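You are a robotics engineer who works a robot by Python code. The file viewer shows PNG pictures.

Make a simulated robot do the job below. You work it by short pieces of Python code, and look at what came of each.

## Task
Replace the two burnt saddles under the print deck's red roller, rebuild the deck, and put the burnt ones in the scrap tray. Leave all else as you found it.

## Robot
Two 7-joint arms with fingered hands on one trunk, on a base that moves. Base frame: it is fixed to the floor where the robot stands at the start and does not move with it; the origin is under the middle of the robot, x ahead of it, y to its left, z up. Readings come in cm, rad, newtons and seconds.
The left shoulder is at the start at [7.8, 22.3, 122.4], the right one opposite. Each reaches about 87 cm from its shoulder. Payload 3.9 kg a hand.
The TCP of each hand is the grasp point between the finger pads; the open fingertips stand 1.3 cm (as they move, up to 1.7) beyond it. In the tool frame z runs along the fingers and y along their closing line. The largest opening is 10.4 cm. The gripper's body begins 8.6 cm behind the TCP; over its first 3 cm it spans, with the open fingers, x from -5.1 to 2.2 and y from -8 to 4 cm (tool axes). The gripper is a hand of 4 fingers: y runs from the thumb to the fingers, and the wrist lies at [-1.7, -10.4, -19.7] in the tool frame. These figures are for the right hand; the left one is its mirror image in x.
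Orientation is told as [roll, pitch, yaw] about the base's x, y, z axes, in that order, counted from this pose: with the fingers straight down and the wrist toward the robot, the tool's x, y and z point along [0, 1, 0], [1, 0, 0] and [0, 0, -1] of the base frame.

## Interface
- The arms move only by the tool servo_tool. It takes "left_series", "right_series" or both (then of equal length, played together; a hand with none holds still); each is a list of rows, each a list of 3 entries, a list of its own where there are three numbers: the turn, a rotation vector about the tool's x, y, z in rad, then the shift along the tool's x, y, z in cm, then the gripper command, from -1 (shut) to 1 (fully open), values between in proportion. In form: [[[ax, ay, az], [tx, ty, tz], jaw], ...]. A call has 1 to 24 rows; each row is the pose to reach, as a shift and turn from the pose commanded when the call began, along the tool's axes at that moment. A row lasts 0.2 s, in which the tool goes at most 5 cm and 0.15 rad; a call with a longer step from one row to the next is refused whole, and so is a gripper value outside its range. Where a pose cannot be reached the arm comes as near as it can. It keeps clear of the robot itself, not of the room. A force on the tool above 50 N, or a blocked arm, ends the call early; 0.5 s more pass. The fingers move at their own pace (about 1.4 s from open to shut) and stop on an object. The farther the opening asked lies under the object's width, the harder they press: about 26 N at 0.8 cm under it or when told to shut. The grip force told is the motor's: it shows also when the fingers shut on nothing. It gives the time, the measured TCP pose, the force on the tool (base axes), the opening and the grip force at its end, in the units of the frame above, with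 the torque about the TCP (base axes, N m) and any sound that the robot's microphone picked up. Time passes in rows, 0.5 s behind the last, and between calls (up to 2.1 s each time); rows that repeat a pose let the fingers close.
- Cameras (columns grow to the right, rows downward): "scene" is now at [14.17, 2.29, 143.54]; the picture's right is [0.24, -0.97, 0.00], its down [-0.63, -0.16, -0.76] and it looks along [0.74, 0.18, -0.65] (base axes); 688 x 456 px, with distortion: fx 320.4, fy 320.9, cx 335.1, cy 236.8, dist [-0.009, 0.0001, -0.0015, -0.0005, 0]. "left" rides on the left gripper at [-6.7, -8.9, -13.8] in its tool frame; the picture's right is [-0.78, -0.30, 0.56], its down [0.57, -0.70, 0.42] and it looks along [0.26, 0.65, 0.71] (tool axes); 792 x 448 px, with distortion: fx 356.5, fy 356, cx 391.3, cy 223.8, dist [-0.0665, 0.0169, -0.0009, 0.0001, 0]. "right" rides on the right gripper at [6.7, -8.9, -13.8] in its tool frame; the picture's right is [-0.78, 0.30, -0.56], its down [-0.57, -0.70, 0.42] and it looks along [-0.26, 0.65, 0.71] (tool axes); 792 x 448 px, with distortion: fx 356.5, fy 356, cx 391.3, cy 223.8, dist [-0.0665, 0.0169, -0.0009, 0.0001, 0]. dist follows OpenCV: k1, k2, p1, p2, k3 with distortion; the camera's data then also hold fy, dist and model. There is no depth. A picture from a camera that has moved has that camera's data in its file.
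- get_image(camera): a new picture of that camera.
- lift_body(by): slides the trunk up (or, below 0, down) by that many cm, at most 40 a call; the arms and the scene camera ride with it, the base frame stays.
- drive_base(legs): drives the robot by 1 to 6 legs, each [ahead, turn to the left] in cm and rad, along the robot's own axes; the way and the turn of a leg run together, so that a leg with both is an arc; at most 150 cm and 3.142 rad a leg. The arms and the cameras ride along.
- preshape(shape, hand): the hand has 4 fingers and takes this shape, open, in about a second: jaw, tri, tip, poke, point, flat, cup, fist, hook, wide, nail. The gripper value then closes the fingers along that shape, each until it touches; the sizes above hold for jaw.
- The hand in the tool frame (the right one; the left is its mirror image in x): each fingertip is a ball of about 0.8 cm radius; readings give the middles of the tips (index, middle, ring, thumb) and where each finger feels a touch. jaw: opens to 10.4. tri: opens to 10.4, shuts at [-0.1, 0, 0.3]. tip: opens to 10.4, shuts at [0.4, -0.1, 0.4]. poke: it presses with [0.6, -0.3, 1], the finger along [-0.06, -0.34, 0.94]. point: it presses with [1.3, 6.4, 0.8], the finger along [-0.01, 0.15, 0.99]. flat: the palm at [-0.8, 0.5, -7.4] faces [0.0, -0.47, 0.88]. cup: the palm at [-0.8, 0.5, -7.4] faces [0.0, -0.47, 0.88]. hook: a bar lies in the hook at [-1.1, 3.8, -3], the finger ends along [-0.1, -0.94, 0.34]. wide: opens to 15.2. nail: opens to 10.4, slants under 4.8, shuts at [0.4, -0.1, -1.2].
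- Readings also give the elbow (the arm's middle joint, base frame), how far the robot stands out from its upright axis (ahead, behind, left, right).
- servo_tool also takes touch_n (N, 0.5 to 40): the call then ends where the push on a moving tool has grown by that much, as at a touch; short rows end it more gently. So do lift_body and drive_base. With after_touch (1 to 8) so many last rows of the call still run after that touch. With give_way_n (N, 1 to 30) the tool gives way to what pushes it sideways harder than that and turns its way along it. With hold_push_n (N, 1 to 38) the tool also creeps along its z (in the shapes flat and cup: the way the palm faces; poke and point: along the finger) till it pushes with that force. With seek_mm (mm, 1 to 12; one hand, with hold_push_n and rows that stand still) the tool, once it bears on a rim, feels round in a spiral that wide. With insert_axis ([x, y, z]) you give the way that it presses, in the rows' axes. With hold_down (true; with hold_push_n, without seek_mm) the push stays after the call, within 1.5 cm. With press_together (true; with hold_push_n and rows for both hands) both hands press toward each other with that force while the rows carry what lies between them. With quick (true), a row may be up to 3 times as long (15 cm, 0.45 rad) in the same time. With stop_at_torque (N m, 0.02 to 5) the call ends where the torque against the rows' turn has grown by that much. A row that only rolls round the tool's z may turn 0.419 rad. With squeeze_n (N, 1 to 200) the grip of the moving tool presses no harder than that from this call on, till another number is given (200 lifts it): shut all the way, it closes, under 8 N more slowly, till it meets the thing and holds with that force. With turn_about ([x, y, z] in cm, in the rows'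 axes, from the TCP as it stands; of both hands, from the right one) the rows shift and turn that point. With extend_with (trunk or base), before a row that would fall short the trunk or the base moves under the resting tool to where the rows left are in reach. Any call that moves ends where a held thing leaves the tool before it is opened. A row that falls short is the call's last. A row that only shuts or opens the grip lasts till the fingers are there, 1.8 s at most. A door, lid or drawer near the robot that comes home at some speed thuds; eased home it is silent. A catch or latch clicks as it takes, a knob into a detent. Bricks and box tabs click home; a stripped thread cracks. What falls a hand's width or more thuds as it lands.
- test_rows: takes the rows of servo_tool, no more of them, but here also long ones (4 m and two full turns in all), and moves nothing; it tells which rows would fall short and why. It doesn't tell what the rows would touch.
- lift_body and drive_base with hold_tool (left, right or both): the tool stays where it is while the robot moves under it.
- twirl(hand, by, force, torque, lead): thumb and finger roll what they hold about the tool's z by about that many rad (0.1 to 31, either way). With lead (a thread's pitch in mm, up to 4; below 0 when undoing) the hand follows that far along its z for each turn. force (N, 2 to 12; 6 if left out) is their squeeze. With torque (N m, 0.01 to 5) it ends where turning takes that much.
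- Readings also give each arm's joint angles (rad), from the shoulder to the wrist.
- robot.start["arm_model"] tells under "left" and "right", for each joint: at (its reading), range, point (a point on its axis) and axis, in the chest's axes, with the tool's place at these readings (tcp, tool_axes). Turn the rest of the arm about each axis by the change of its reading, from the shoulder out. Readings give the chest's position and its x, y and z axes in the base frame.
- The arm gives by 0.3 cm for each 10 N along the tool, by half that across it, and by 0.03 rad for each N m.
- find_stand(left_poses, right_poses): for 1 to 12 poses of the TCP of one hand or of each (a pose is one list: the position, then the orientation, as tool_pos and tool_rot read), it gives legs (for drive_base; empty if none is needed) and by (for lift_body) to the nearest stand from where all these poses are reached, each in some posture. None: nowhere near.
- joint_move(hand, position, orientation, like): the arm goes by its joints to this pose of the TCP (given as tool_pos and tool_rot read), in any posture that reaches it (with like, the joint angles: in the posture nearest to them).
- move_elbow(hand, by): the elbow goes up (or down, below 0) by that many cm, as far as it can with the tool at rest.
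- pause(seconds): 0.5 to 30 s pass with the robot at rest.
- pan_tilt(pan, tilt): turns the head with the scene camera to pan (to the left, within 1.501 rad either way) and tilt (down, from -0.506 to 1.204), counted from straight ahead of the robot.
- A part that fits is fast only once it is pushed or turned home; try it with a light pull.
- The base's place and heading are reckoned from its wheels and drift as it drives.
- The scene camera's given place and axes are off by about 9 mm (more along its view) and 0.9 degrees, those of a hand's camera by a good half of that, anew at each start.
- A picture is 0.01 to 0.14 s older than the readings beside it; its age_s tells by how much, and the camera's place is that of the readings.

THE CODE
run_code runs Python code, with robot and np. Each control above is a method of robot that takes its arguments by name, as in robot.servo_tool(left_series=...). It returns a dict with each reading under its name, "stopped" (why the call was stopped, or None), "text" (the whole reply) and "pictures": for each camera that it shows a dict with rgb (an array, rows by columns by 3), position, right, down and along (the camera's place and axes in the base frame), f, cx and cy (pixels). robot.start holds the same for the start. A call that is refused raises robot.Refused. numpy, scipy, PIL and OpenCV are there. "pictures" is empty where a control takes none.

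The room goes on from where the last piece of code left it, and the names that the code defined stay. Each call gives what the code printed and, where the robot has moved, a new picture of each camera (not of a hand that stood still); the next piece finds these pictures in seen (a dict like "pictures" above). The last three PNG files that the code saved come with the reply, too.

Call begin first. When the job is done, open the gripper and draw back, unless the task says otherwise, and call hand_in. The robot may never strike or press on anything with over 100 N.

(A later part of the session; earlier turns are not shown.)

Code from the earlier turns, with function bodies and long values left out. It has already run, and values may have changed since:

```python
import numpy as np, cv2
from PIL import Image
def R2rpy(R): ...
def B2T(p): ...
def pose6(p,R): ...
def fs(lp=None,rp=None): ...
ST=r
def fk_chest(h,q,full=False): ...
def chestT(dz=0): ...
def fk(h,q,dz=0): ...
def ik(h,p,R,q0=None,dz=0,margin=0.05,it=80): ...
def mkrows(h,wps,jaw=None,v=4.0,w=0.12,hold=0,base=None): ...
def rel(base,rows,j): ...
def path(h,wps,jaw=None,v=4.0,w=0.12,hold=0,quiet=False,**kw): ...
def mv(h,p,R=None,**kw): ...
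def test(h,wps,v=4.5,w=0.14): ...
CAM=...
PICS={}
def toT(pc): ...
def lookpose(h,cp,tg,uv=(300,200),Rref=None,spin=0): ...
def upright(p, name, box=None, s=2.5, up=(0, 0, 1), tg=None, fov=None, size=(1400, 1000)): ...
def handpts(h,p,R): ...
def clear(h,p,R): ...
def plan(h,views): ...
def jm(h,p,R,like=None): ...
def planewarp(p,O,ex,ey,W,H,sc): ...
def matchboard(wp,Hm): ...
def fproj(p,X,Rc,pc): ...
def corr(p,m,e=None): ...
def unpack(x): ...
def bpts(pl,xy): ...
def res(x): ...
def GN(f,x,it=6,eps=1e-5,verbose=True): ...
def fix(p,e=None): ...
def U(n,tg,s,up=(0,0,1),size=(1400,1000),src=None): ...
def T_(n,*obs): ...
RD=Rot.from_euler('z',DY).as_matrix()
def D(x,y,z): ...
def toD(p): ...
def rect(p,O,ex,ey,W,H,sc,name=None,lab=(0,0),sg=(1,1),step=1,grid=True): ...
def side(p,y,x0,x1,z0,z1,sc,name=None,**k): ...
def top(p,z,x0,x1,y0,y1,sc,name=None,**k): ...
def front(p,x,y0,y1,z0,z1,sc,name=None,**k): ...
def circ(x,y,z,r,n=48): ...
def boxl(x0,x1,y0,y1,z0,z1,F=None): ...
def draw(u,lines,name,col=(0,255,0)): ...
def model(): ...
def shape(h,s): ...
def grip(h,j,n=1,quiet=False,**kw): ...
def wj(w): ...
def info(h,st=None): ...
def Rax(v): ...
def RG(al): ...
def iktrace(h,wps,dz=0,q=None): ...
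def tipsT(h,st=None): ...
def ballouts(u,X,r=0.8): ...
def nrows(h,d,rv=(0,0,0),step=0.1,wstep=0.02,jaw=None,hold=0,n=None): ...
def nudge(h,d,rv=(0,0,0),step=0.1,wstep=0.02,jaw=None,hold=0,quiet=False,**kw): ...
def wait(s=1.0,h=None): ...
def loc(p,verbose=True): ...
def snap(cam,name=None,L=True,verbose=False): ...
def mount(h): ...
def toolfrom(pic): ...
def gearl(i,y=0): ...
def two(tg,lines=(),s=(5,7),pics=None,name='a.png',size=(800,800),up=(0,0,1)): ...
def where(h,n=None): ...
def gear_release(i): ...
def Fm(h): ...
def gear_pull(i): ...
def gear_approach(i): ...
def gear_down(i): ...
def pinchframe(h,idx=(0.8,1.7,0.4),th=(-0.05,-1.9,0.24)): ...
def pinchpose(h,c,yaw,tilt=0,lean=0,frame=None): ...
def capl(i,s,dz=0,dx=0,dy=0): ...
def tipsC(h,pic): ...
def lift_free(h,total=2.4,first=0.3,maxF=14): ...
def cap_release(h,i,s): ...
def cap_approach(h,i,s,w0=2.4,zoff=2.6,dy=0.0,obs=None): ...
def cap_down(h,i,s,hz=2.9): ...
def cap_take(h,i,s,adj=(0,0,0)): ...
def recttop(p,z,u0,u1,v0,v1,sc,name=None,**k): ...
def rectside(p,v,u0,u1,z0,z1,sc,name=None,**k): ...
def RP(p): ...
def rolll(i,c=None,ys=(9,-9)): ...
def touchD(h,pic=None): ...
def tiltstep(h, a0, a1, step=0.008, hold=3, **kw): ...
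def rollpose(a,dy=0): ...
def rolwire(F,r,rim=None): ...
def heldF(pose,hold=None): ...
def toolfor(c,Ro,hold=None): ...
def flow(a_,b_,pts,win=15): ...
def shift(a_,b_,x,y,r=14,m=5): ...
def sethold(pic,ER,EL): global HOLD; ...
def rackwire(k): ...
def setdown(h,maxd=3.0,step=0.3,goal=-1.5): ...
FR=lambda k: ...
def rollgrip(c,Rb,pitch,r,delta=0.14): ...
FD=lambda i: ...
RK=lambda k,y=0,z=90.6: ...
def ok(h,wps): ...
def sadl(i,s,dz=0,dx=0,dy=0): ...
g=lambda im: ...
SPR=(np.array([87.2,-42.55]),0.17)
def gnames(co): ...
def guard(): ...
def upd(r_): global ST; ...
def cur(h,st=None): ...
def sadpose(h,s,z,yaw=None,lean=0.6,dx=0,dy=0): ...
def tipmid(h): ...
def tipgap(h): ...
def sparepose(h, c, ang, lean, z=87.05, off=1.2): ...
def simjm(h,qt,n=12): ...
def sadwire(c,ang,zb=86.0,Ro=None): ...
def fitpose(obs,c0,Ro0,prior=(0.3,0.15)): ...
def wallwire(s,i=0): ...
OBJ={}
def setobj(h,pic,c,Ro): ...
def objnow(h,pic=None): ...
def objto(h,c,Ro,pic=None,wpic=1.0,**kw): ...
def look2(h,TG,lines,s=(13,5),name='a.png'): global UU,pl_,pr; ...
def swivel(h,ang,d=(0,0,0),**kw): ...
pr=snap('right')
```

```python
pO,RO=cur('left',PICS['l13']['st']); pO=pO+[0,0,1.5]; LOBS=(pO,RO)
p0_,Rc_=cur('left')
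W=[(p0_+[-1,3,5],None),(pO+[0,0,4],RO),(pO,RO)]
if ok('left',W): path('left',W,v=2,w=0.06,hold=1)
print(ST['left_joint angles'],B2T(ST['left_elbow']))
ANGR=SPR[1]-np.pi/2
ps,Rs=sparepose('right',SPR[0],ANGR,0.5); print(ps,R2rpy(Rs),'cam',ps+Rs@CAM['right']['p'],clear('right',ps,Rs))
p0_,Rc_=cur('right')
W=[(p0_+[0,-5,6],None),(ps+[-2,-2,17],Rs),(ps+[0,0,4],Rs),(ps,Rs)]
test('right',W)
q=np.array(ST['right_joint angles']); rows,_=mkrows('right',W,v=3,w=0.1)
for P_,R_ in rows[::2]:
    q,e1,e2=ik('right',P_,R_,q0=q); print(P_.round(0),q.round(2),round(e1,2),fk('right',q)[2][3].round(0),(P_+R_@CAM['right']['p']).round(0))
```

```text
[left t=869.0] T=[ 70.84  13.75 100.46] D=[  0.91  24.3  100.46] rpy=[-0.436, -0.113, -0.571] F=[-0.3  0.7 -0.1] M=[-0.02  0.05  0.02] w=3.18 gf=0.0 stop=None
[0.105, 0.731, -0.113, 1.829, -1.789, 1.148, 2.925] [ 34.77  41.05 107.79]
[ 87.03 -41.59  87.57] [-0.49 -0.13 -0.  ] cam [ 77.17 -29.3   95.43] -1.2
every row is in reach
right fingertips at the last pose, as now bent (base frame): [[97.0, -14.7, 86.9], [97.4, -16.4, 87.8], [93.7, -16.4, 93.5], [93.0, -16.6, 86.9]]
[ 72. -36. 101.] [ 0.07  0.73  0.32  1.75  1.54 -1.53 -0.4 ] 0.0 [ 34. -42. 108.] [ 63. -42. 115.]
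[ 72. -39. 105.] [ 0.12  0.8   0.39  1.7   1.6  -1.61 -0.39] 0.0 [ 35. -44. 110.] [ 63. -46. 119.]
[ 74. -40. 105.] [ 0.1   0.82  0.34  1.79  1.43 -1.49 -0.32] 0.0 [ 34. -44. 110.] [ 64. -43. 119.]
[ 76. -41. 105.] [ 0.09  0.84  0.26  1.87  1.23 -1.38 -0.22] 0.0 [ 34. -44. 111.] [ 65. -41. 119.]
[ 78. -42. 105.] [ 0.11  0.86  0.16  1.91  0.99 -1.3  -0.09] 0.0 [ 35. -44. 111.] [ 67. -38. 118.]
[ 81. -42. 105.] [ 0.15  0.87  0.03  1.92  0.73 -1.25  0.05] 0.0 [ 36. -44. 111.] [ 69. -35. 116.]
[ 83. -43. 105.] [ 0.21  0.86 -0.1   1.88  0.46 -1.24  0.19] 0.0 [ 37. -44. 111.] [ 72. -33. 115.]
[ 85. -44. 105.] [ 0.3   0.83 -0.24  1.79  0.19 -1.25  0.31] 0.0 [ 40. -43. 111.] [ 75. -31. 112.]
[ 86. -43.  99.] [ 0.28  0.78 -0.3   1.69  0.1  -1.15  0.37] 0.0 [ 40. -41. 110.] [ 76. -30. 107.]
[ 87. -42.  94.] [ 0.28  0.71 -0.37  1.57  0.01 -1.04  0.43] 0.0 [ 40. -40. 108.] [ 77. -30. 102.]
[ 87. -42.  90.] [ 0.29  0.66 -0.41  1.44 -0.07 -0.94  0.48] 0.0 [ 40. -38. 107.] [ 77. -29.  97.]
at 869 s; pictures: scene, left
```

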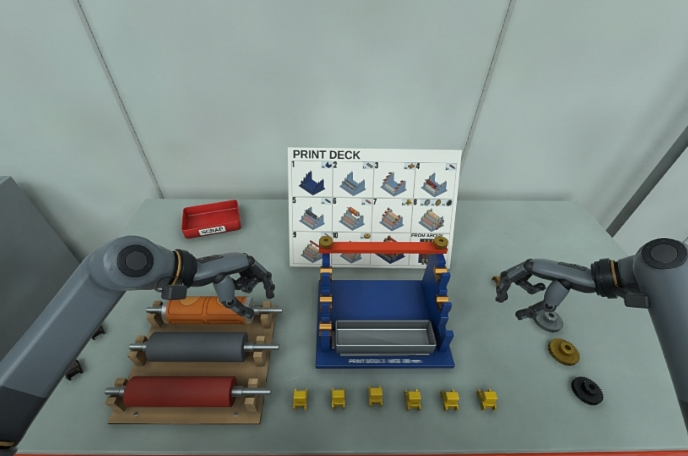

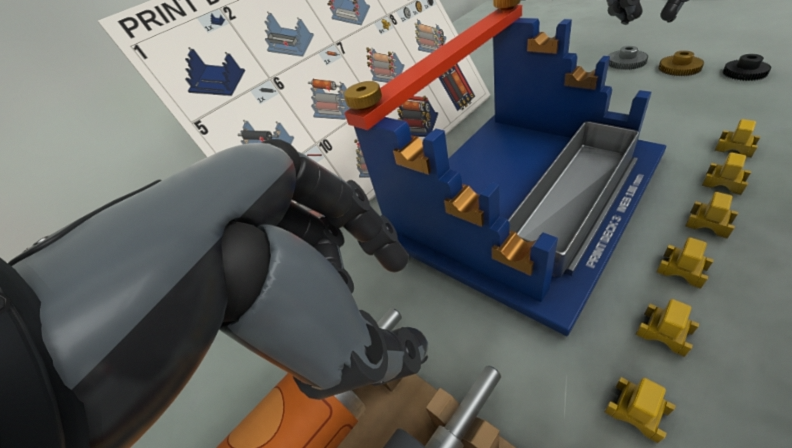

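```python
ps,Rs=sparepose('right',SPR[0],ANGR,0.43)
W=[(p0_+[0,-5,6],None),(ps+[-2,-3,17],Rs)]
assert ok('right',W+[(ps,Rs)])
path('right',W,v=2,w=0.07,hold=1)
shape('right','tip'); grip('right',wj(3.3),n=2)
path('right',[(ps+[0,-1,10],Rs)],v=1.5,hold=1,touch_n=5); assert not ST['stopped']
PICS['r19']=where('right')
path('right',[(ps+[0,0,3],Rs)],v=0.7,hold=3,touch_n=4)
pr=where('right','r20'); X=tipsC('right',pr); print(X[0],X[3])
two(np.r_[SPR[0],88],lambda u:ballouts(u,X)+sadwire(SPR[0],ANGR),s=(5,7),pics=(pr,PICS['r19']),name='a.png')
```

```text
[right t=873.4] T=[ 85.   -44.51 104.41] D=[ 14.58 -34.08 104.41] rpy=[-0.414, -0.116, -0.009] F=[0.3 0.1 0.1] M=[0. 0. 0.] w=2.57 gf=0.1 stop=None
right tip [[1.21, 5.87, 0.35], [-1.08, -0.19, -4.3], [-2.99, -0.71, -5.34], [0.03, -5.91, 0.04]] 10.3
[right t=876.4] T=[ 84.93 -44.45 104.46] D=[ 14.51 -34.02 104.46] rpy=[-0.412, -0.116, -0.008] F=[ 0.4 -0.   0.4] Fm=[-0.24 -0.04 -0.06] M=[-0.    0.03  0.04] w=3.27 gf=0.1 stop=None
   tips [[0.84, 2.33, 0.33], [-1.08, -0.27, -4.54], [-2.99, -0.71, -5.34], [-0.06, -2.49, 0.25]]
[right t=880.1] T=[ 87.16 -42.72  97.53] D=[ 16.75 -32.3   97.53] rpy=[-0.422, -0.122, -0.008] F=[ 1.  -0.9  0.4] M=[-0.03 -0.01  0.  ] w=3.32 gf=0.0 stop=None
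   cam D=[ 16.66 -32.24  97.48] rpy=[-0.42, -0.122, -0.007]
[right t=883.7] T=[ 87.03 -41.66  90.51] D=[ 16.63 -31.25  90.51] rpy=[-0.411, -0.113, -0.008] F=[ 0.4 -0.1 -0.1] Fm=[-0.36 -0.09  0.25] M=[ 0.   -0.02  0.02] w=3.32 gf=0.1 stop=None
   cam D=[ 16.59 -31.04  90.48] rpy=[-0.411, -0.113, -0.01]
[ 89.51 -40.84  90.07] [ 84.53 -41.58  90.  ]
at 884 s; pictures: scene, right, a.png
```

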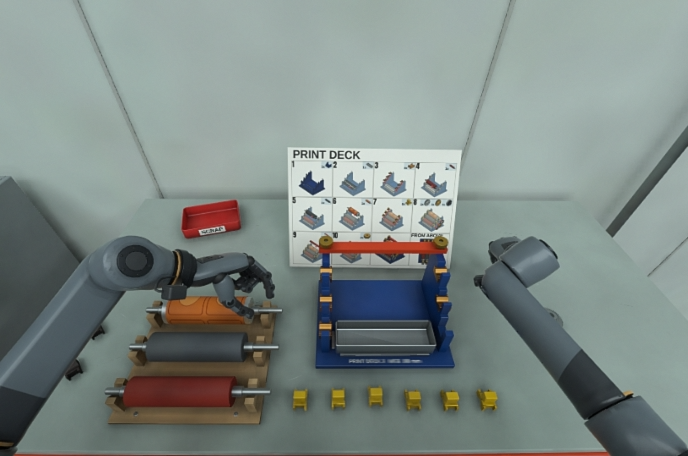

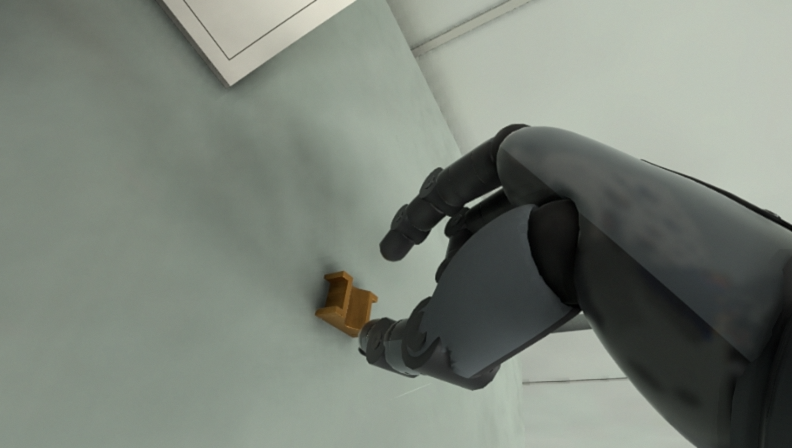

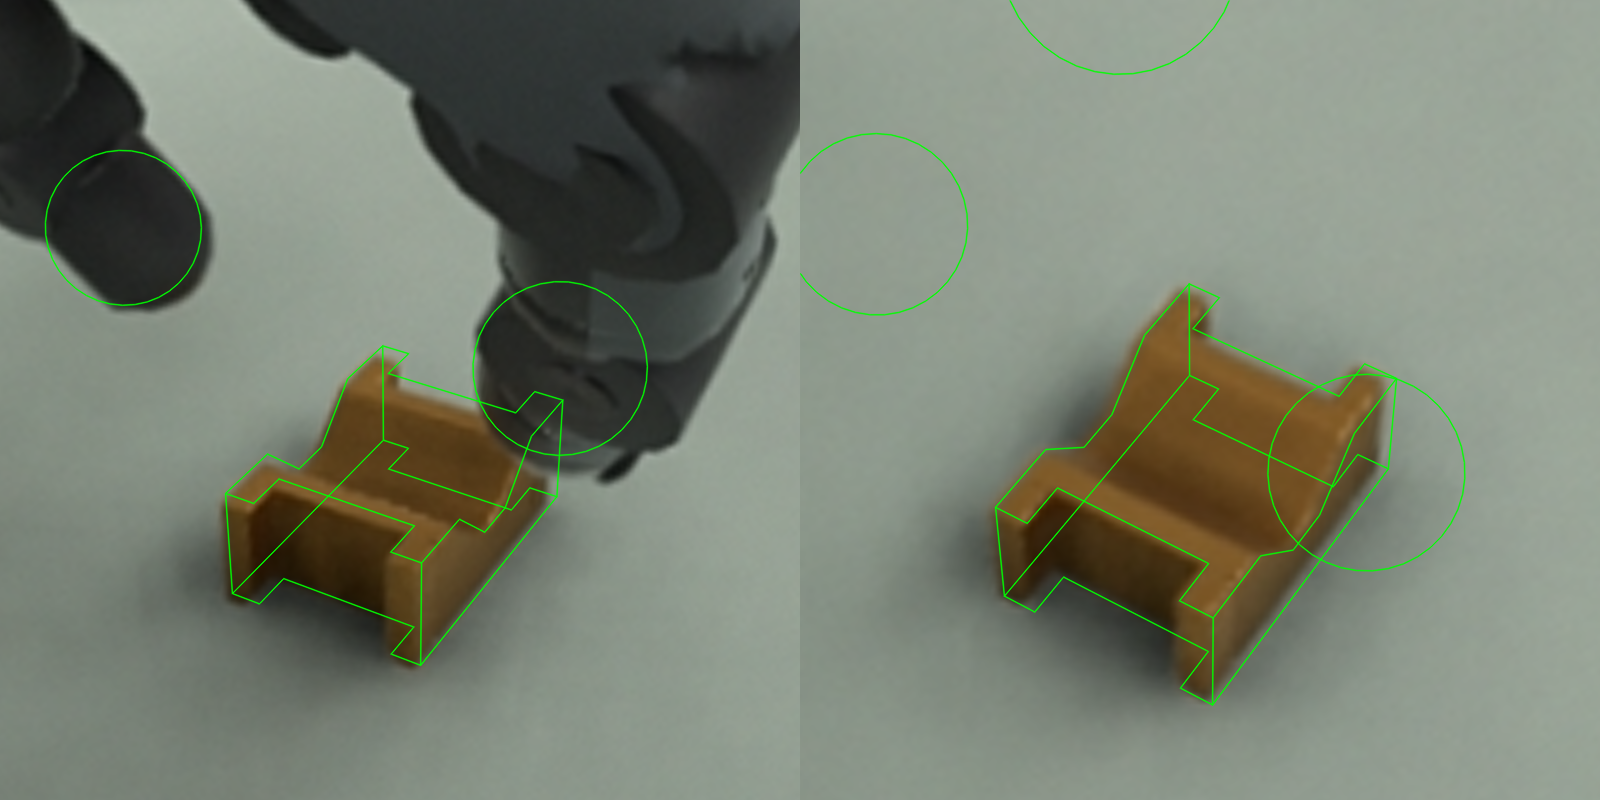

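```python
SPR=(np.array([87.23,-42.47]),0.17)
e_=np.array([np.cos(ANGR),np.sin(ANGR)]); e3=np.r_[e_,0]; tgt_=SPR[0]-1.08*e_
m=(X[0]+X[3])/2
nudge('right',RD.T@np.r_[tgt_-m[:2],-1.3],step=0.2,hold=2,jaw=wj(2.9),touch_n=3)
pr=where('right'); X=tipsC('right',pr); print(X[0],X[3]); m=(X[0]+X[3])/2
nudge('right',RD.T@np.r_[(tgt_-m[:2])*0.7,-1.0],step=0.12,hold=1,touch_n=2.5)
if not ST['stopped']: nudge('right',(0,0,-1.0),step=0.06,touch_n=3.5)
def touchT(h):
    p_,R_=cur(h); print('touchT',[None if t is None else (p_+R_@np.array(t)).round(2).tolist() for t in (ST.get(h+'_touch') or [])])
wait(0.6,'right'); touchT('right')
pr=where('right'); X=tipsC('right',pr); print(X[0],X[3],((X[0]+X[3])[:2]/2-SPR[0])@e_)
two(np.r_[SPR[0],87],lambda u:ballouts(u,X)+sadwire(SPR[0],ANGR),s=(5,5),pics=(pr,PICS['r20']),name='a.png')
```

```text
[right t=885.7] T=[ 86.96 -41.87  89.21] D=[ 16.56 -31.45  89.21] rpy=[-0.411, -0.113, -0.008] F=[ 0.4  0.2 -0.6] Fm=[-0.24  0.33  0.24] M=[0.02 0.   0.04] w=2.83 gf=0.1 stop=None
   cam D=[ 16.68 -31.55  89.31] rpy=[-0.412, -0.114, -0.007]
[ 89.36 -41.28  88.88] [ 84.85 -42.09  88.75]
[right t=887.9] T=[ 87.03 -41.61  88.19] D=[ 16.64 -31.19  88.19] rpy=[-0.411, -0.113, -0.008] F=[ 0.1 -0.2  0.1] M=[-0.01  0.    0.01] w=2.83 gf=0.0 stop=None
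   >> stopped in row 15 (right hand): the force on the tool changed by as much as was asked; the commanded pose now lies on the row's line, as far along as the tool got
[right t=891.4] T=[ 86.92 -41.63  87.62] D=[ 16.53 -31.21  87.62] rpy=[-0.411, -0.111, -0.008] F=[-0.9 -0.7  1.3] M=[-0.01  0.02  0.  ] w=2.89 gf=0.0 stop=stopped in row 15 (right hand): the force on the tool changed by as much as was asked; the commanded pose now lies on the row's line, as far along as the tool got
[right t=892.0] T=[ 86.92 -41.63  87.62] D=[ 16.53 -31.21  87.62] rpy=[-0.411, -0.113, -0.008] F=[-0.8  0.2  0.1] Fm=[-0.63  0.11  1.23] M=[0.01 0.04 0.  ] w=2.89 gf=0.1 stop=None
touchT [None, None, None, [84.42, -41.73, 85.97]]
   cam D=[ 16.66 -31.    87.64] rpy=[-0.41, -0.113, -0.008]
[ 89.33 -40.73  87.2 ] [ 84.82 -41.55  87.07] -1.338120773690165
at 892 s; pictures: scene, right, a.png
```

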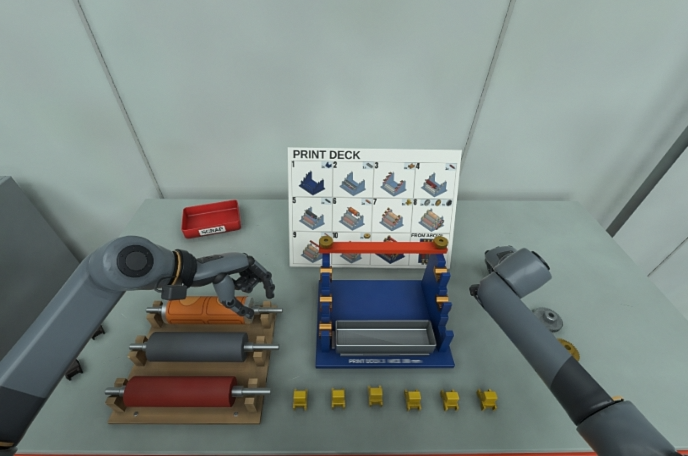

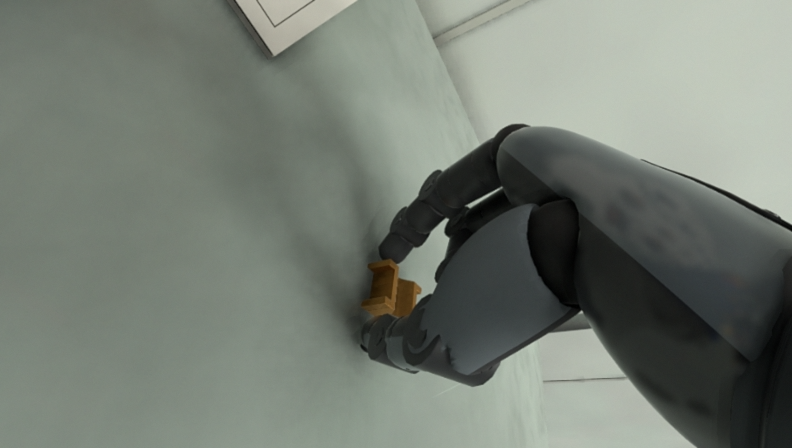

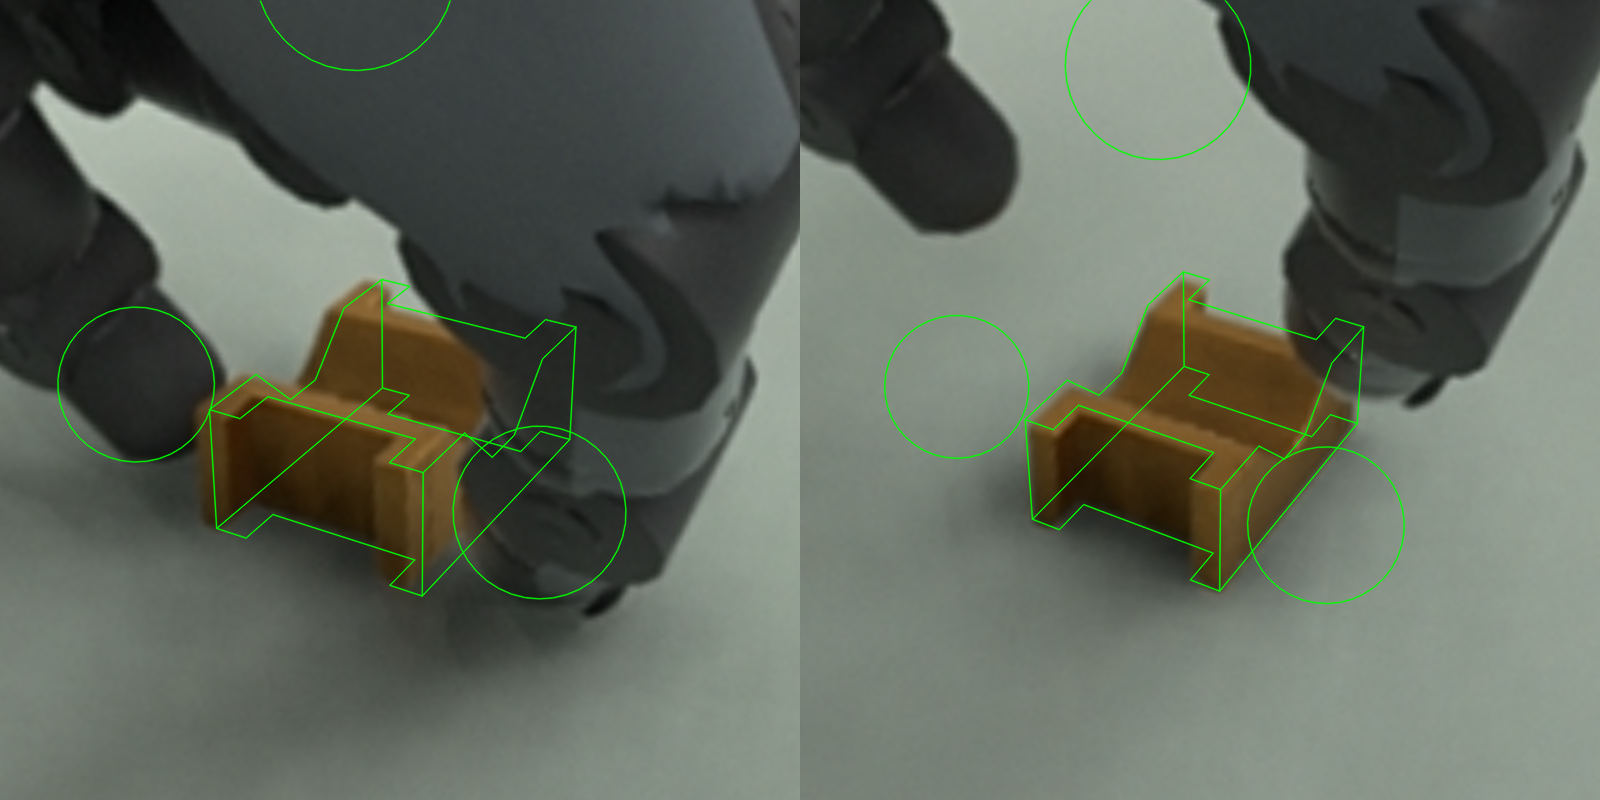

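```python
gy=np.array([np.cos(0.17),np.sin(0.17),0])
nudge('right',RD.T@(0.22*e3+0.1*gy+[0,0,0.15]),step=0.08,hold=2)
nudge('right',(0,0,-0.6),step=0.05,touch_n=4); wait(0.6,'right'); touchT('right')
pr=where('right'); X=tipsC('right',pr); print(X[0],X[3]); pa_=pr; Xa=X
nudge('right',(0,0,-0.14),step=0.05,jaw=-1,hold=5,squeeze_n=7); touchT('right'); print(tipgap('right'))
pr=where('right'); X=tipsC('right',pr); print(X[0],X[3])
two(np.r_[SPR[0],87],lambda u:ballouts(u,X)+sadwire(SPR[0],ANGR),s=(5,5),pics=(pr,pa_),name='a.png')
```

```text
[right t=893.2] T=[ 87.02 -41.83  87.68] D=[ 16.62 -31.41  87.68] rpy=[-0.411, -0.113, -0.008] F=[ 0.5  0.6 -0.5] Fm=[-0.   -0.34 -0.08] M=[-0.    0.02  0.03] w=2.88 gf=0.0 stop=None
   >> stopped in row 11 (right hand): the force on the tool changed by as much as was asked; the commanded pose now lies on the row's line, as far along as the tool got
[right t=896.0] T=[ 86.96 -41.85  87.63] D=[ 16.56 -31.43  87.63] rpy=[-0.411, -0.111, -0.008] F=[-0.8  0.4  2.1] M=[-0.01  0.01 -0.02] w=2.75 gf=0.0 stop=stopped in row 11 (right hand): the force on the tool changed by as much as was asked; the commanded pose now lies on the row's line, as far along as the tool got
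[right t=896.6] T=[ 87.05 -41.84  87.61] D=[ 16.65 -31.42  87.61] rpy=[-0.411, -0.111, -0.008] F=[-0.3 -0.3  1.6] Fm=[-0.04  0.23  2.12] M=[ 0.02  0.09 -0.03] w=2.81 gf=0.0 stop=None
touchT [None, None, None, [84.53, -41.97, 86.01]]
   cam D=[ 16.65 -31.28  87.66] rpy=[-0.411, -0.112, -0.009]
[ 89.32 -41.01  87.22] [ 84.81 -41.82  87.1 ]
[right t=898.9] T=[ 87.06 -41.83  87.61] D=[ 16.66 -31.41  87.61] rpy=[-0.411, -0.113, -0.008] F=[-1.   0.8  3. ] Fm=[ 0.26 -0.18  2.7 ] M=[ 0.01  0.05 -0.03] w=2.02 gf=7.3 stop=None
touchT [[88.2, -41.37, 87.08], None, None, [85.57, -41.92, 86.84]]
3.462296925452813
   cam D=[ 16.62 -31.43  87.62] rpy=[-0.412, -0.113, -0.01]
[ 88.66 -41.33  87.15] [ 85.28 -42.06  87.2 ]
at 899 s; pictures: scene, right, a.png
```

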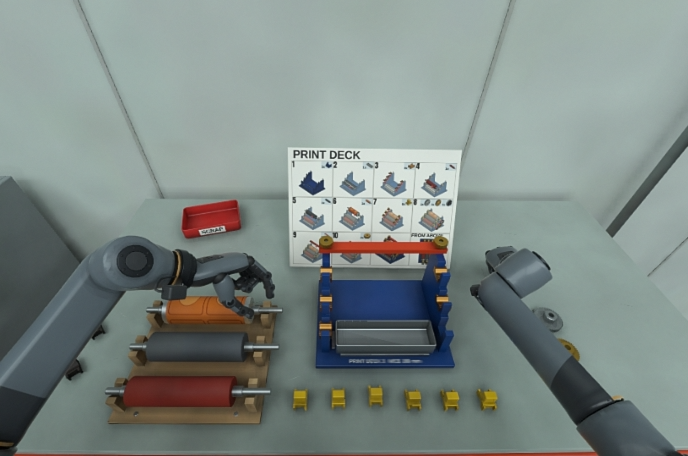

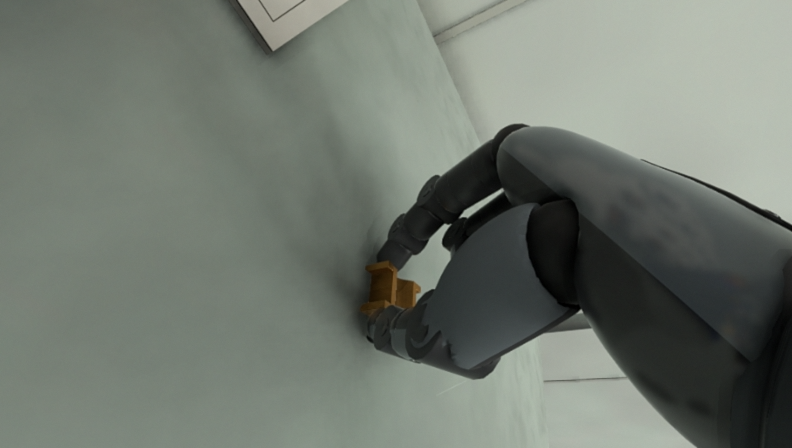

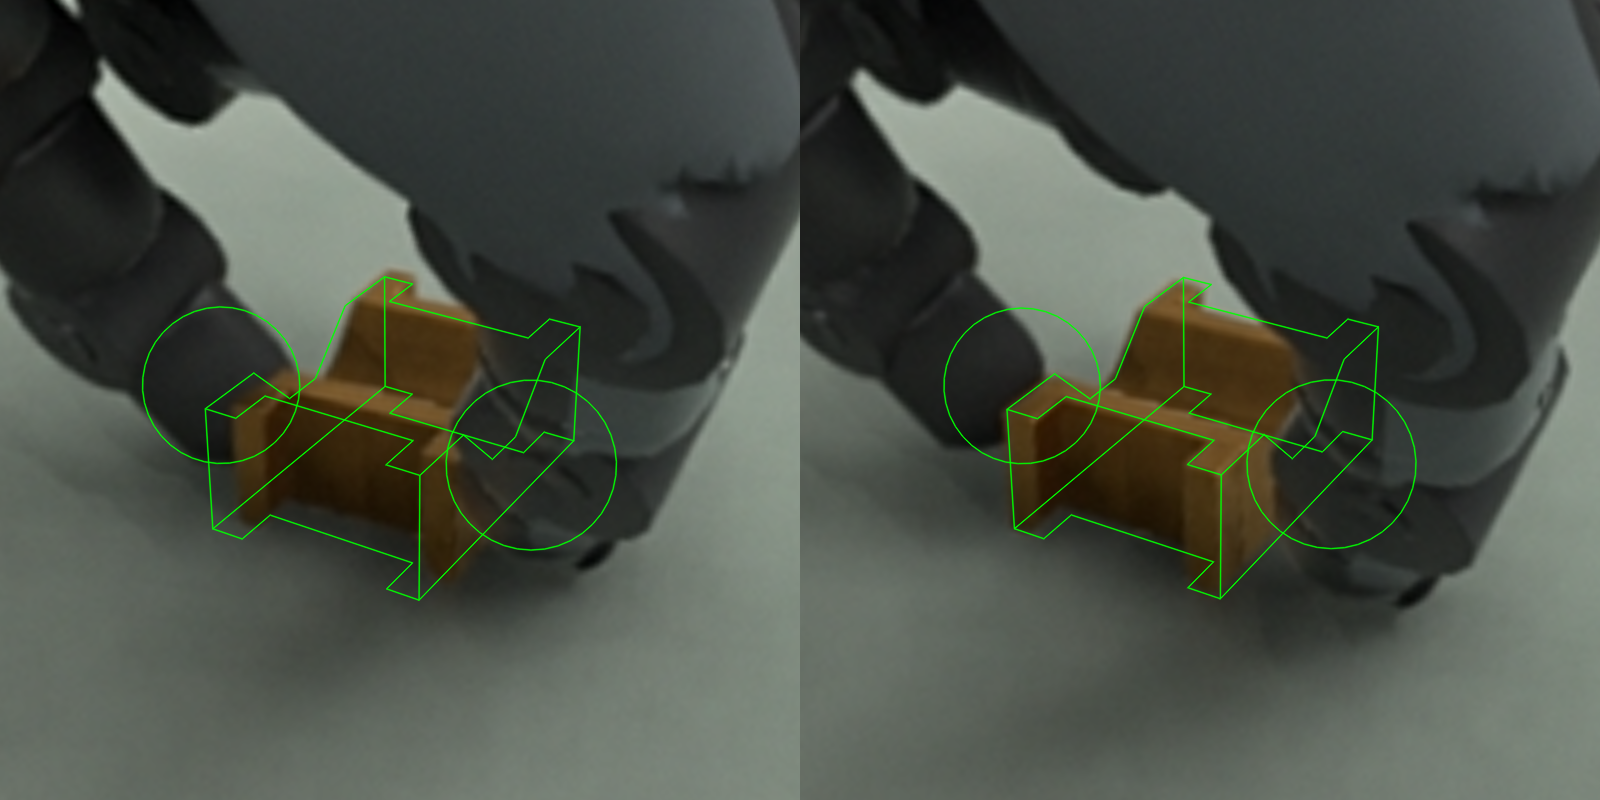

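```python
grip('right',wj(2.7),n=2)
nudge('right',RD.T@(-0.18*e3-0.15*gy+[0,0,0.12]),rv=(0,0,0.04),step=0.08,hold=2)
nudge('right',(0,0,-0.6),step=0.05,touch_n=5); wait(0.6,'right'); touchT('right')
pr=where('right'); X=tipsC('right',pr); print(X[0],X[3]); pa_=pr; Xa=X
nudge('right',(0,0,-0.2),step=0.1,jaw=-1,hold=5,squeeze_n=7); touchT('right'); print(tipgap('right'))
pr=where('right'); X=tipsC('right',pr); print(X[0],X[3])
m=(X[0]+X[3])/2; yv=(X[0]-X[3]); yv[2]=0; yv/=np.linalg.norm(yv); xv=np.cross(yv,[0,0,1]); Ro=np.array([xv,yv,[0,0,1]]).T
cb=m+Ro@np.array([1.15,0,0]); cb[2]=86
two(np.r_[SPR[0],87],lambda u:ballouts(u,X)+sadwire(cb,0,86,Ro),s=(5,5),pics=(pr,pa_),name='a.png')
```

```text
[right t=900.4] T=[ 87.11 -41.83  87.61] D=[ 16.72 -31.42  87.61] rpy=[-0.411, -0.113, -0.008] F=[ 1.5 -0.3  2.8] Fm=[0.52 0.04 2.51] M=[-0.03  0.05 -0.01] w=2.6 gf=0.0 stop=None
   tips [[0.84, 1.94, 0.38], [-1.08, -0.14, -5.7], [-2.99, -0.49, -6.36], [-0.04, -2.06, 0.18]]
[right t=902.0] T=[ 86.9  -41.74  87.49] D=[ 16.5  -31.32  87.49] rpy=[-0.414, -0.11, 0.023] F=[-0.2 -0.8  3.2] Fm=[ 1.03 -0.24  2.76] M=[ 0.    0.05 -0.01] w=2.66 gf=0.1 stop=None
   >> stopped in row 7 (right hand): the force on the tool changed by as much as was asked; the commanded pose now lies on the row's line, as far along as the tool got
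[right t=904.0] T=[ 86.83 -41.64  87.6 ] D=[ 16.44 -31.22  87.6 ] rpy=[-0.417, -0.11, 0.023] F=[0.9 0.2 2.8] M=[-0.02  0.08 -0.02] w=2.5 gf=0.1 stop=stopped in row 7 (right hand): the force on the tool changed by as much as was asked; the commanded pose now lies on the row's line, as far along as the tool got
[right t=904.6] T=[ 86.84 -41.64  87.57] D=[ 16.45 -31.22  87.57] rpy=[-0.413, -0.11, 0.024] F=[1.3 0.1 1.9] Fm=[-0.13  0.31  3.01] M=[-0.02  0.07 -0.04] w=2.59 gf=0.1 stop=None
touchT [None, None, None, [84.35, -41.94, 86.0]]
   cam D=[ 16.48 -31.19  87.69] rpy=[-0.413, -0.111, 0.023]
[ 88.93 -40.88  87.21] [ 84.71 -41.9   87.22]
[right t=906.6] T=[ 86.86 -41.56  87.56] D=[ 16.46 -31.14  87.56] rpy=[-0.413, -0.114, 0.024] F=[-0.2 -0.3  3.6] Fm=[-0.09 -0.43  3.63] M=[ 0.02  0.06 -0.04] w=1.74 gf=7.3 stop=None
touchT [[87.96, -41.08, 86.98], None, None, [85.4, -41.7, 86.86]]
3.703970842217849
   cam D=[ 16.49 -31.16  87.5 ] rpy=[-0.412, -0.112, 0.024]
[ 88.49 -40.94  87.04] [ 84.93 -41.94  87.17]
at 907 s; pictures: scene, a.png
```

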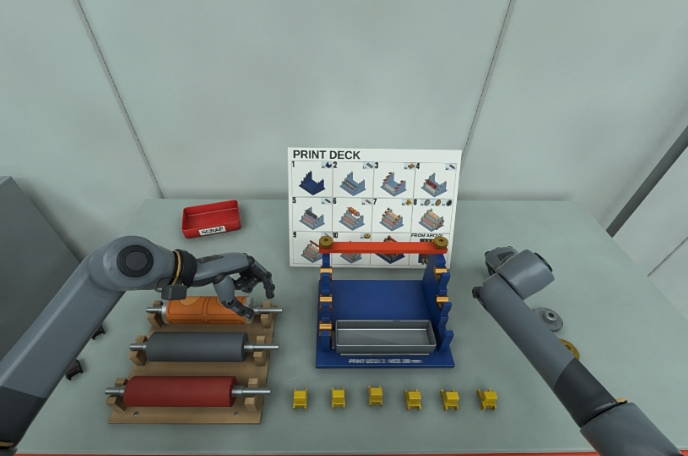

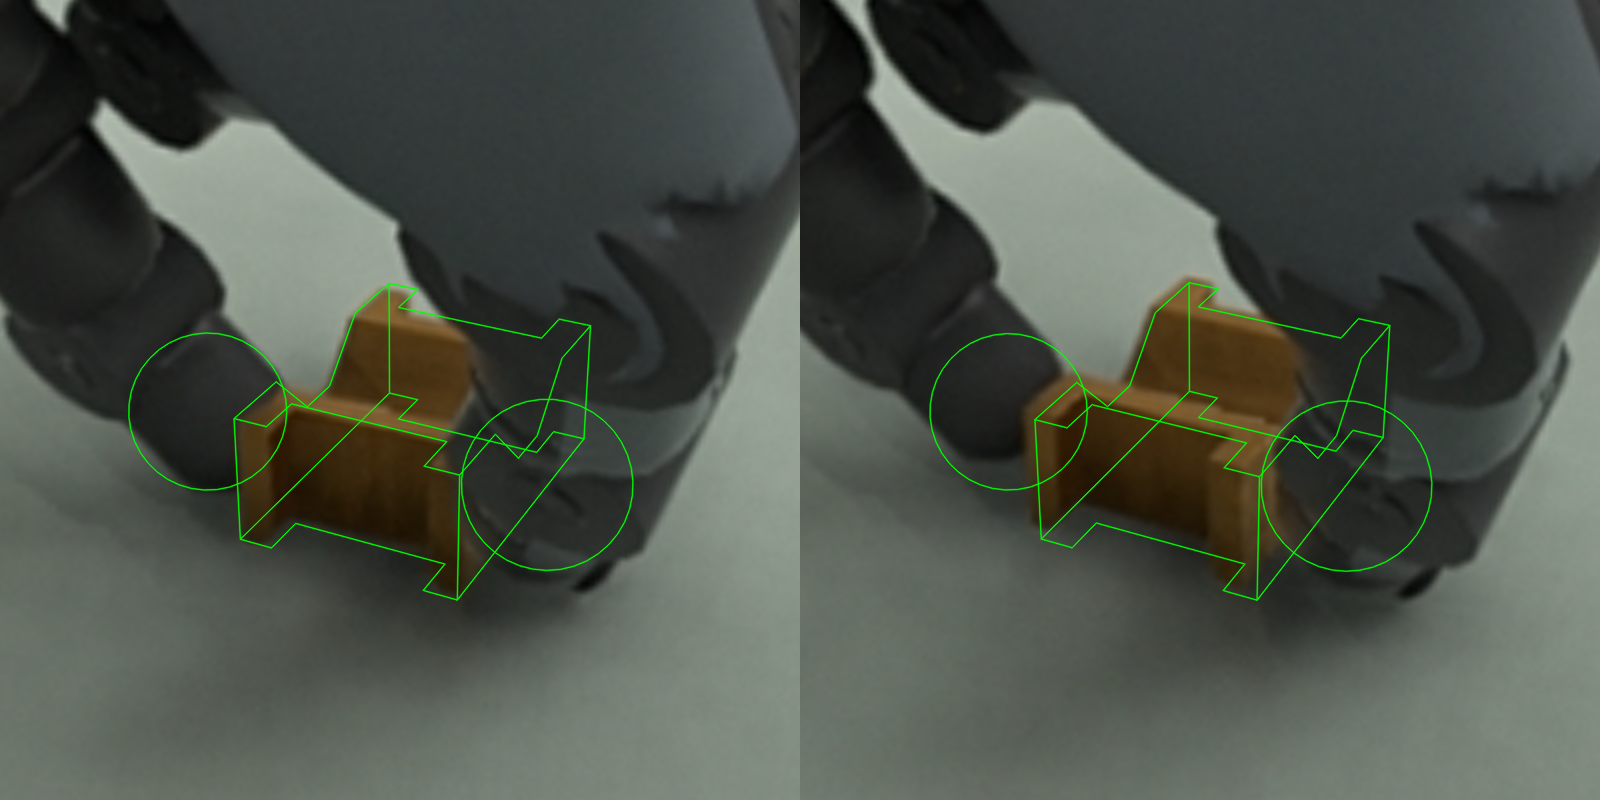

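```python
grip('right',-1,n=8,squeeze_n=14); touchT('right'); print(tipgap('right'))
assert tipgap('right')>3.3
pr=where('right'); setobj('right',pr,cb,Ro)
nudge('right',(0,0,3),step=0.2,hold=4); print(tipgap('right')); touchT('right')
pr=where('right','r21'); X=tipsC('right',pr); c_,Ro_=objnow('right',pr)
u=upright(pr,None,tg=c_+[0,0,1],s=7,size=(1100,900)); draw(u,ballouts(u,X)+sadwire(c_,0,c_[2],Ro_),'a.png');
```

```text
[right t=908.3] T=[ 86.87 -41.56  87.55] D=[ 16.48 -31.14  87.55] rpy=[-0.413, -0.115, 0.023] F=[-0.6 -0.2  3.4] Fm=[-0.15 -0.31  3.47] M=[ 0.02 -0.05  0.02] w=1.75 gf=13.8 stop=None
   tips [[0.8, 1.56, 0.35], [-1.18, -0.22, -5.69], [-2.98, -0.35, -6.43], [-0.21, -1.81, 0.34]]
touchT [[87.95, -41.08, 86.93], None, None, [85.72, -41.68, 87.1]]
3.518110288208714
   cam D=[ 16.51 -31.16  87.49] rpy=[-0.412, -0.114, 0.024]
[right t=912.2] T=[ 86.93 -41.72  90.37] D=[ 16.53 -31.3   90.37] rpy=[-0.413, -0.112, 0.023] F=[ 0.2 -0.7 -0.7] Fm=[-0.08 -0.26 -0.93] M=[ 0.    0.   -0.03] w=1.7 gf=14.2 stop=None
3.4170894047419944
touchT [[88.09, -41.25, 89.89], None, None, [85.8, -41.74, 89.93]]
   cam D=[ 16.61 -31.18  90.27] rpy=[-0.413, -0.111, 0.024]
at 912 s; pictures: scene, right, a.png
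```

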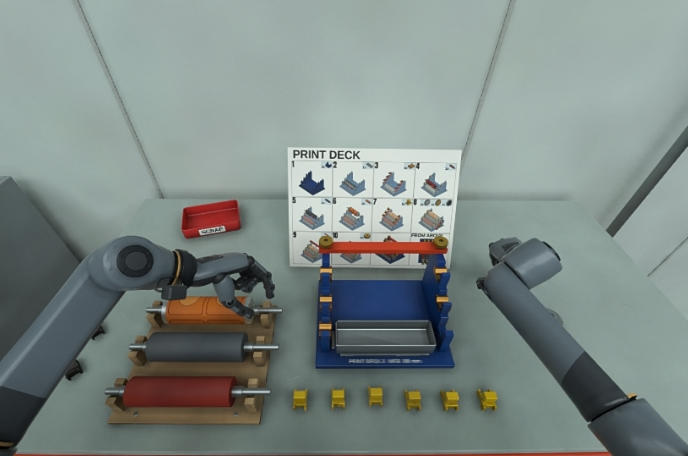

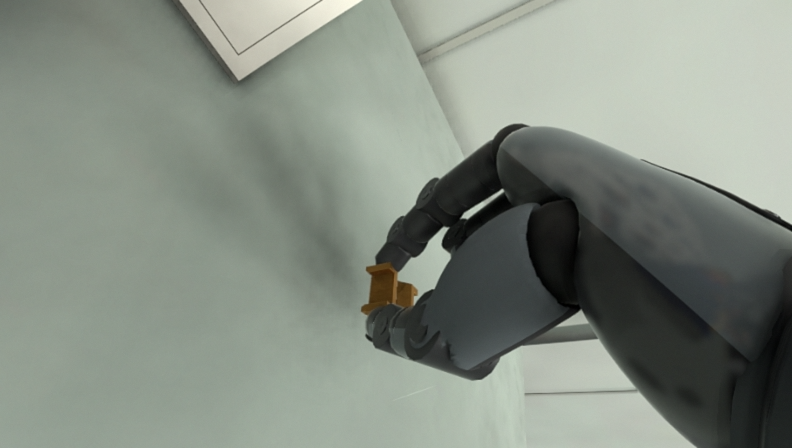

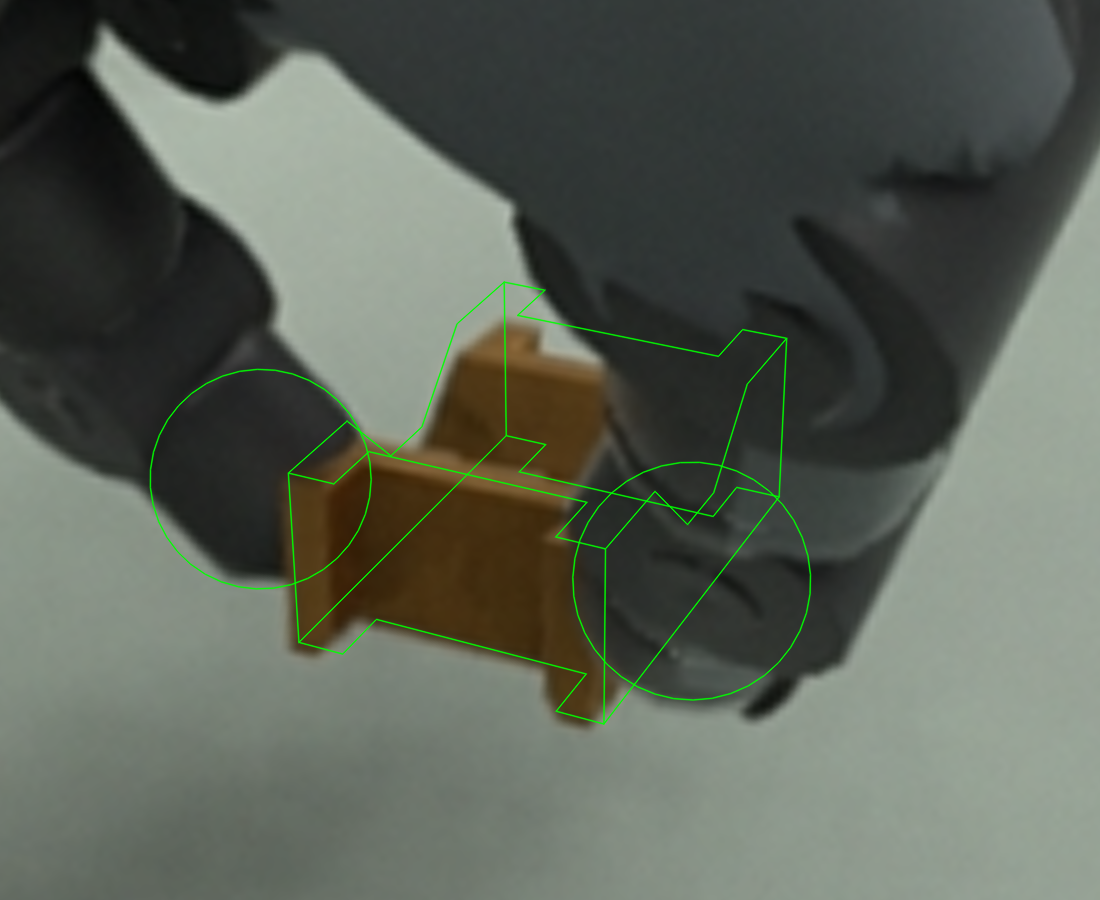

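```python
m=(X[0]+X[3])/2; Rs_=Rax(Ro_[:,1]*0.11); setobj('right',pr,m+Rs_@(c_-m),Rs_@Ro_)
def toolobj(h,c,Ro):
    Rg=Ro@OBJ[h][1].T; return np.array(c,float)-Rg@OBJ[h][0],Rg
pa,Ra=toolobj('right',D(0,-12,91.1),RD); print(toD(pa),R2rpy(Ra))
p0_,Rc_=cur('right'); Rh=Rax([0,0,0.7])@Rc_
W=[(p0_+[0,-1,6],None),(p0_+[-3,-2,15],None),(np.array([76,-40,106]),Rh),(pa+[-2,-8,12],Ra),(pa+[-2,0,11],Ra),(pa+[-0.6,0,5],Ra)]
test('right',W+[(pa,Ra)])
q=np.array(ST['right_joint angles']); rows,_=mkrows('right',W+[(pa,Ra)],v=3,w=0.1)
for P_,R_ in rows[::3]:
    q,e1,e2=ik('right',P_,R_,q0=q); print(P_.round(0),q.round(2),round(e1,2),fk('right',q)[2][3].round(0),(P_+R_@CAM['right']['p']).round(0))
```

```text
[ -1.03 -11.85  92.6 ] [-0.52 -0.14  1.34]
every row is in reach
right fingertips at the last pose, as now bent (base frame): [[72.1, -0.9, 91.9], [70.7, -3.6, 98.0], [72.0, -3.9, 99.5], [72.9, -4.2, 92.0]]
[ 87. -42.  92.] [ 0.28  0.67 -0.31  1.52  0.09 -0.98  0.34] 0.0 [ 40. -39. 108.] [ 77. -31. 101.]
[ 86. -43.  99.] [ 0.28  0.75 -0.25  1.67  0.2  -1.12  0.29] 0.0 [ 40. -41. 109.] [ 76. -32. 108.]
[ 84. -44. 105.] [ 0.26  0.83 -0.15  1.84  0.31 -1.27  0.25] 0.0 [ 39. -43. 111.] [ 74. -32. 114.]
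[ 81. -42. 106.] [ 0.08  0.92 -0.03  2.01  0.57 -1.14 -0.01] 0.0 [ 34. -45. 112.] [ 68. -34. 115.]
[ 77. -41. 106.] [-0.09  1.02  0.12  2.12  0.91 -1.02 -0.32] 0.0 [ 30. -47. 114.] [ 62. -37. 115.]
[ 73. -37. 106.] [-0.25  1.05  0.23  2.23  1.18 -0.96 -0.63] 0.0 [ 26. -48. 115.] [ 58. -38. 114.]
[ 70. -33. 105.] [-0.38  1.04  0.31  2.33  1.4  -0.95 -0.94] 0.0 [ 23. -48. 116.] [ 54. -37. 113.]
[ 67. -28. 104.] [-0.41  1.02  0.26  2.43  1.44 -0.94 -1.05] 0.0 [ 22. -47. 115.] [ 53. -35. 112.]
[ 68. -22. 102.] [-0.31  1.04 -0.01  2.46  1.17 -0.84 -0.88] 0.0 [ 25. -47. 114.] [ 53. -29. 109.]
[ 69. -22.  95.] [-0.27  0.98 -0.18  2.31  1.1  -0.74 -0.98] 0.0 [ 25. -46. 113.] [ 54. -29. 102.]
at 912 s; pictures: scene
```

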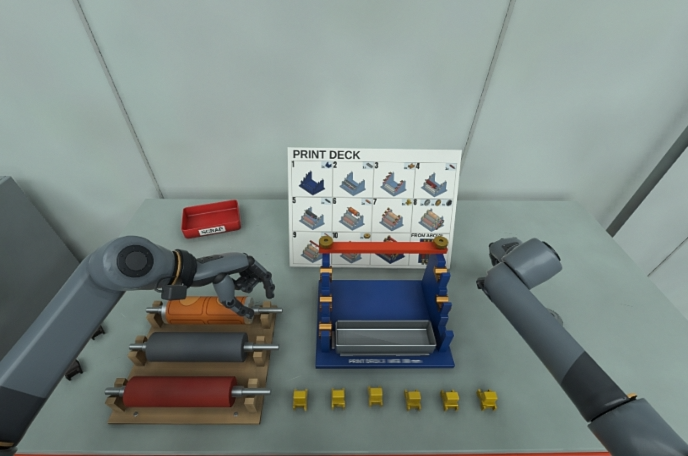

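```python
W=[(p0_+[0,-1,6],None),(p0_+[-3,-2,14],None),(np.array([76,-40,104]),Rh),(pa+[-1.5,-8,9.5],Ra),(pa+[-1.5,0,8.5],Ra),(pa+[-0.6,0,5],Ra)]
assert ok('right',W+[(pa,Ra)])
path('right',W[:4],v=1.8,w=0.06,hold=1); print(ST['right_joint angles'],B2T(ST['right_elbow']),tipgap('right'))
assert tipgap('right')>3.25 and not ST['stopped']
path('right',W[4:],v=0.7,hold=3,touch_n=4); print(ST['right_joint angles'],B2T(ST['right_elbow']),tipgap('right'))
look2('right',D(0,-12,95.5),lambda c_,Ro_:sadwire(c_,0,c_[2],Ro_)+wallwire(-1));
```

```text
[right t=919.7] T=[ 67.84 -30.32 102.01] D=[ -2.45 -19.74 102.01] rpy=[-0.52, -0.138, 1.34] F=[ 0.   1.1 -0.9] M=[0.   0.01 0.  ] w=1.66 gf=13.6 stop=None
[-0.412, 1.007, 0.253, 2.339, 1.484, -0.937, -1.166] [ 22.09 -46.63 114.96] 3.4336423809127243
[right t=925.0] T=[ 68.58 -22.43  97.5 ] D=[ -1.65 -11.85  97.5 ] rpy=[-0.52, -0.138, 1.348] F=[ 0.   0.  -0.8] Fm=[ 0.4   0.05 -0.64] M=[0.   0.   0.02] w=1.66 gf=13.9 stop=None
[-0.283, 0.965, -0.112, 2.367, 1.119, -0.813, -0.962] [ 24.74 -45.57 112.49] 3.452158744901515
obj [ -0.66 -11.92  96.05] [-0.003, -0.0, 0.005] True True
at 925 s; pictures: scene, right, a.png, b.png
```

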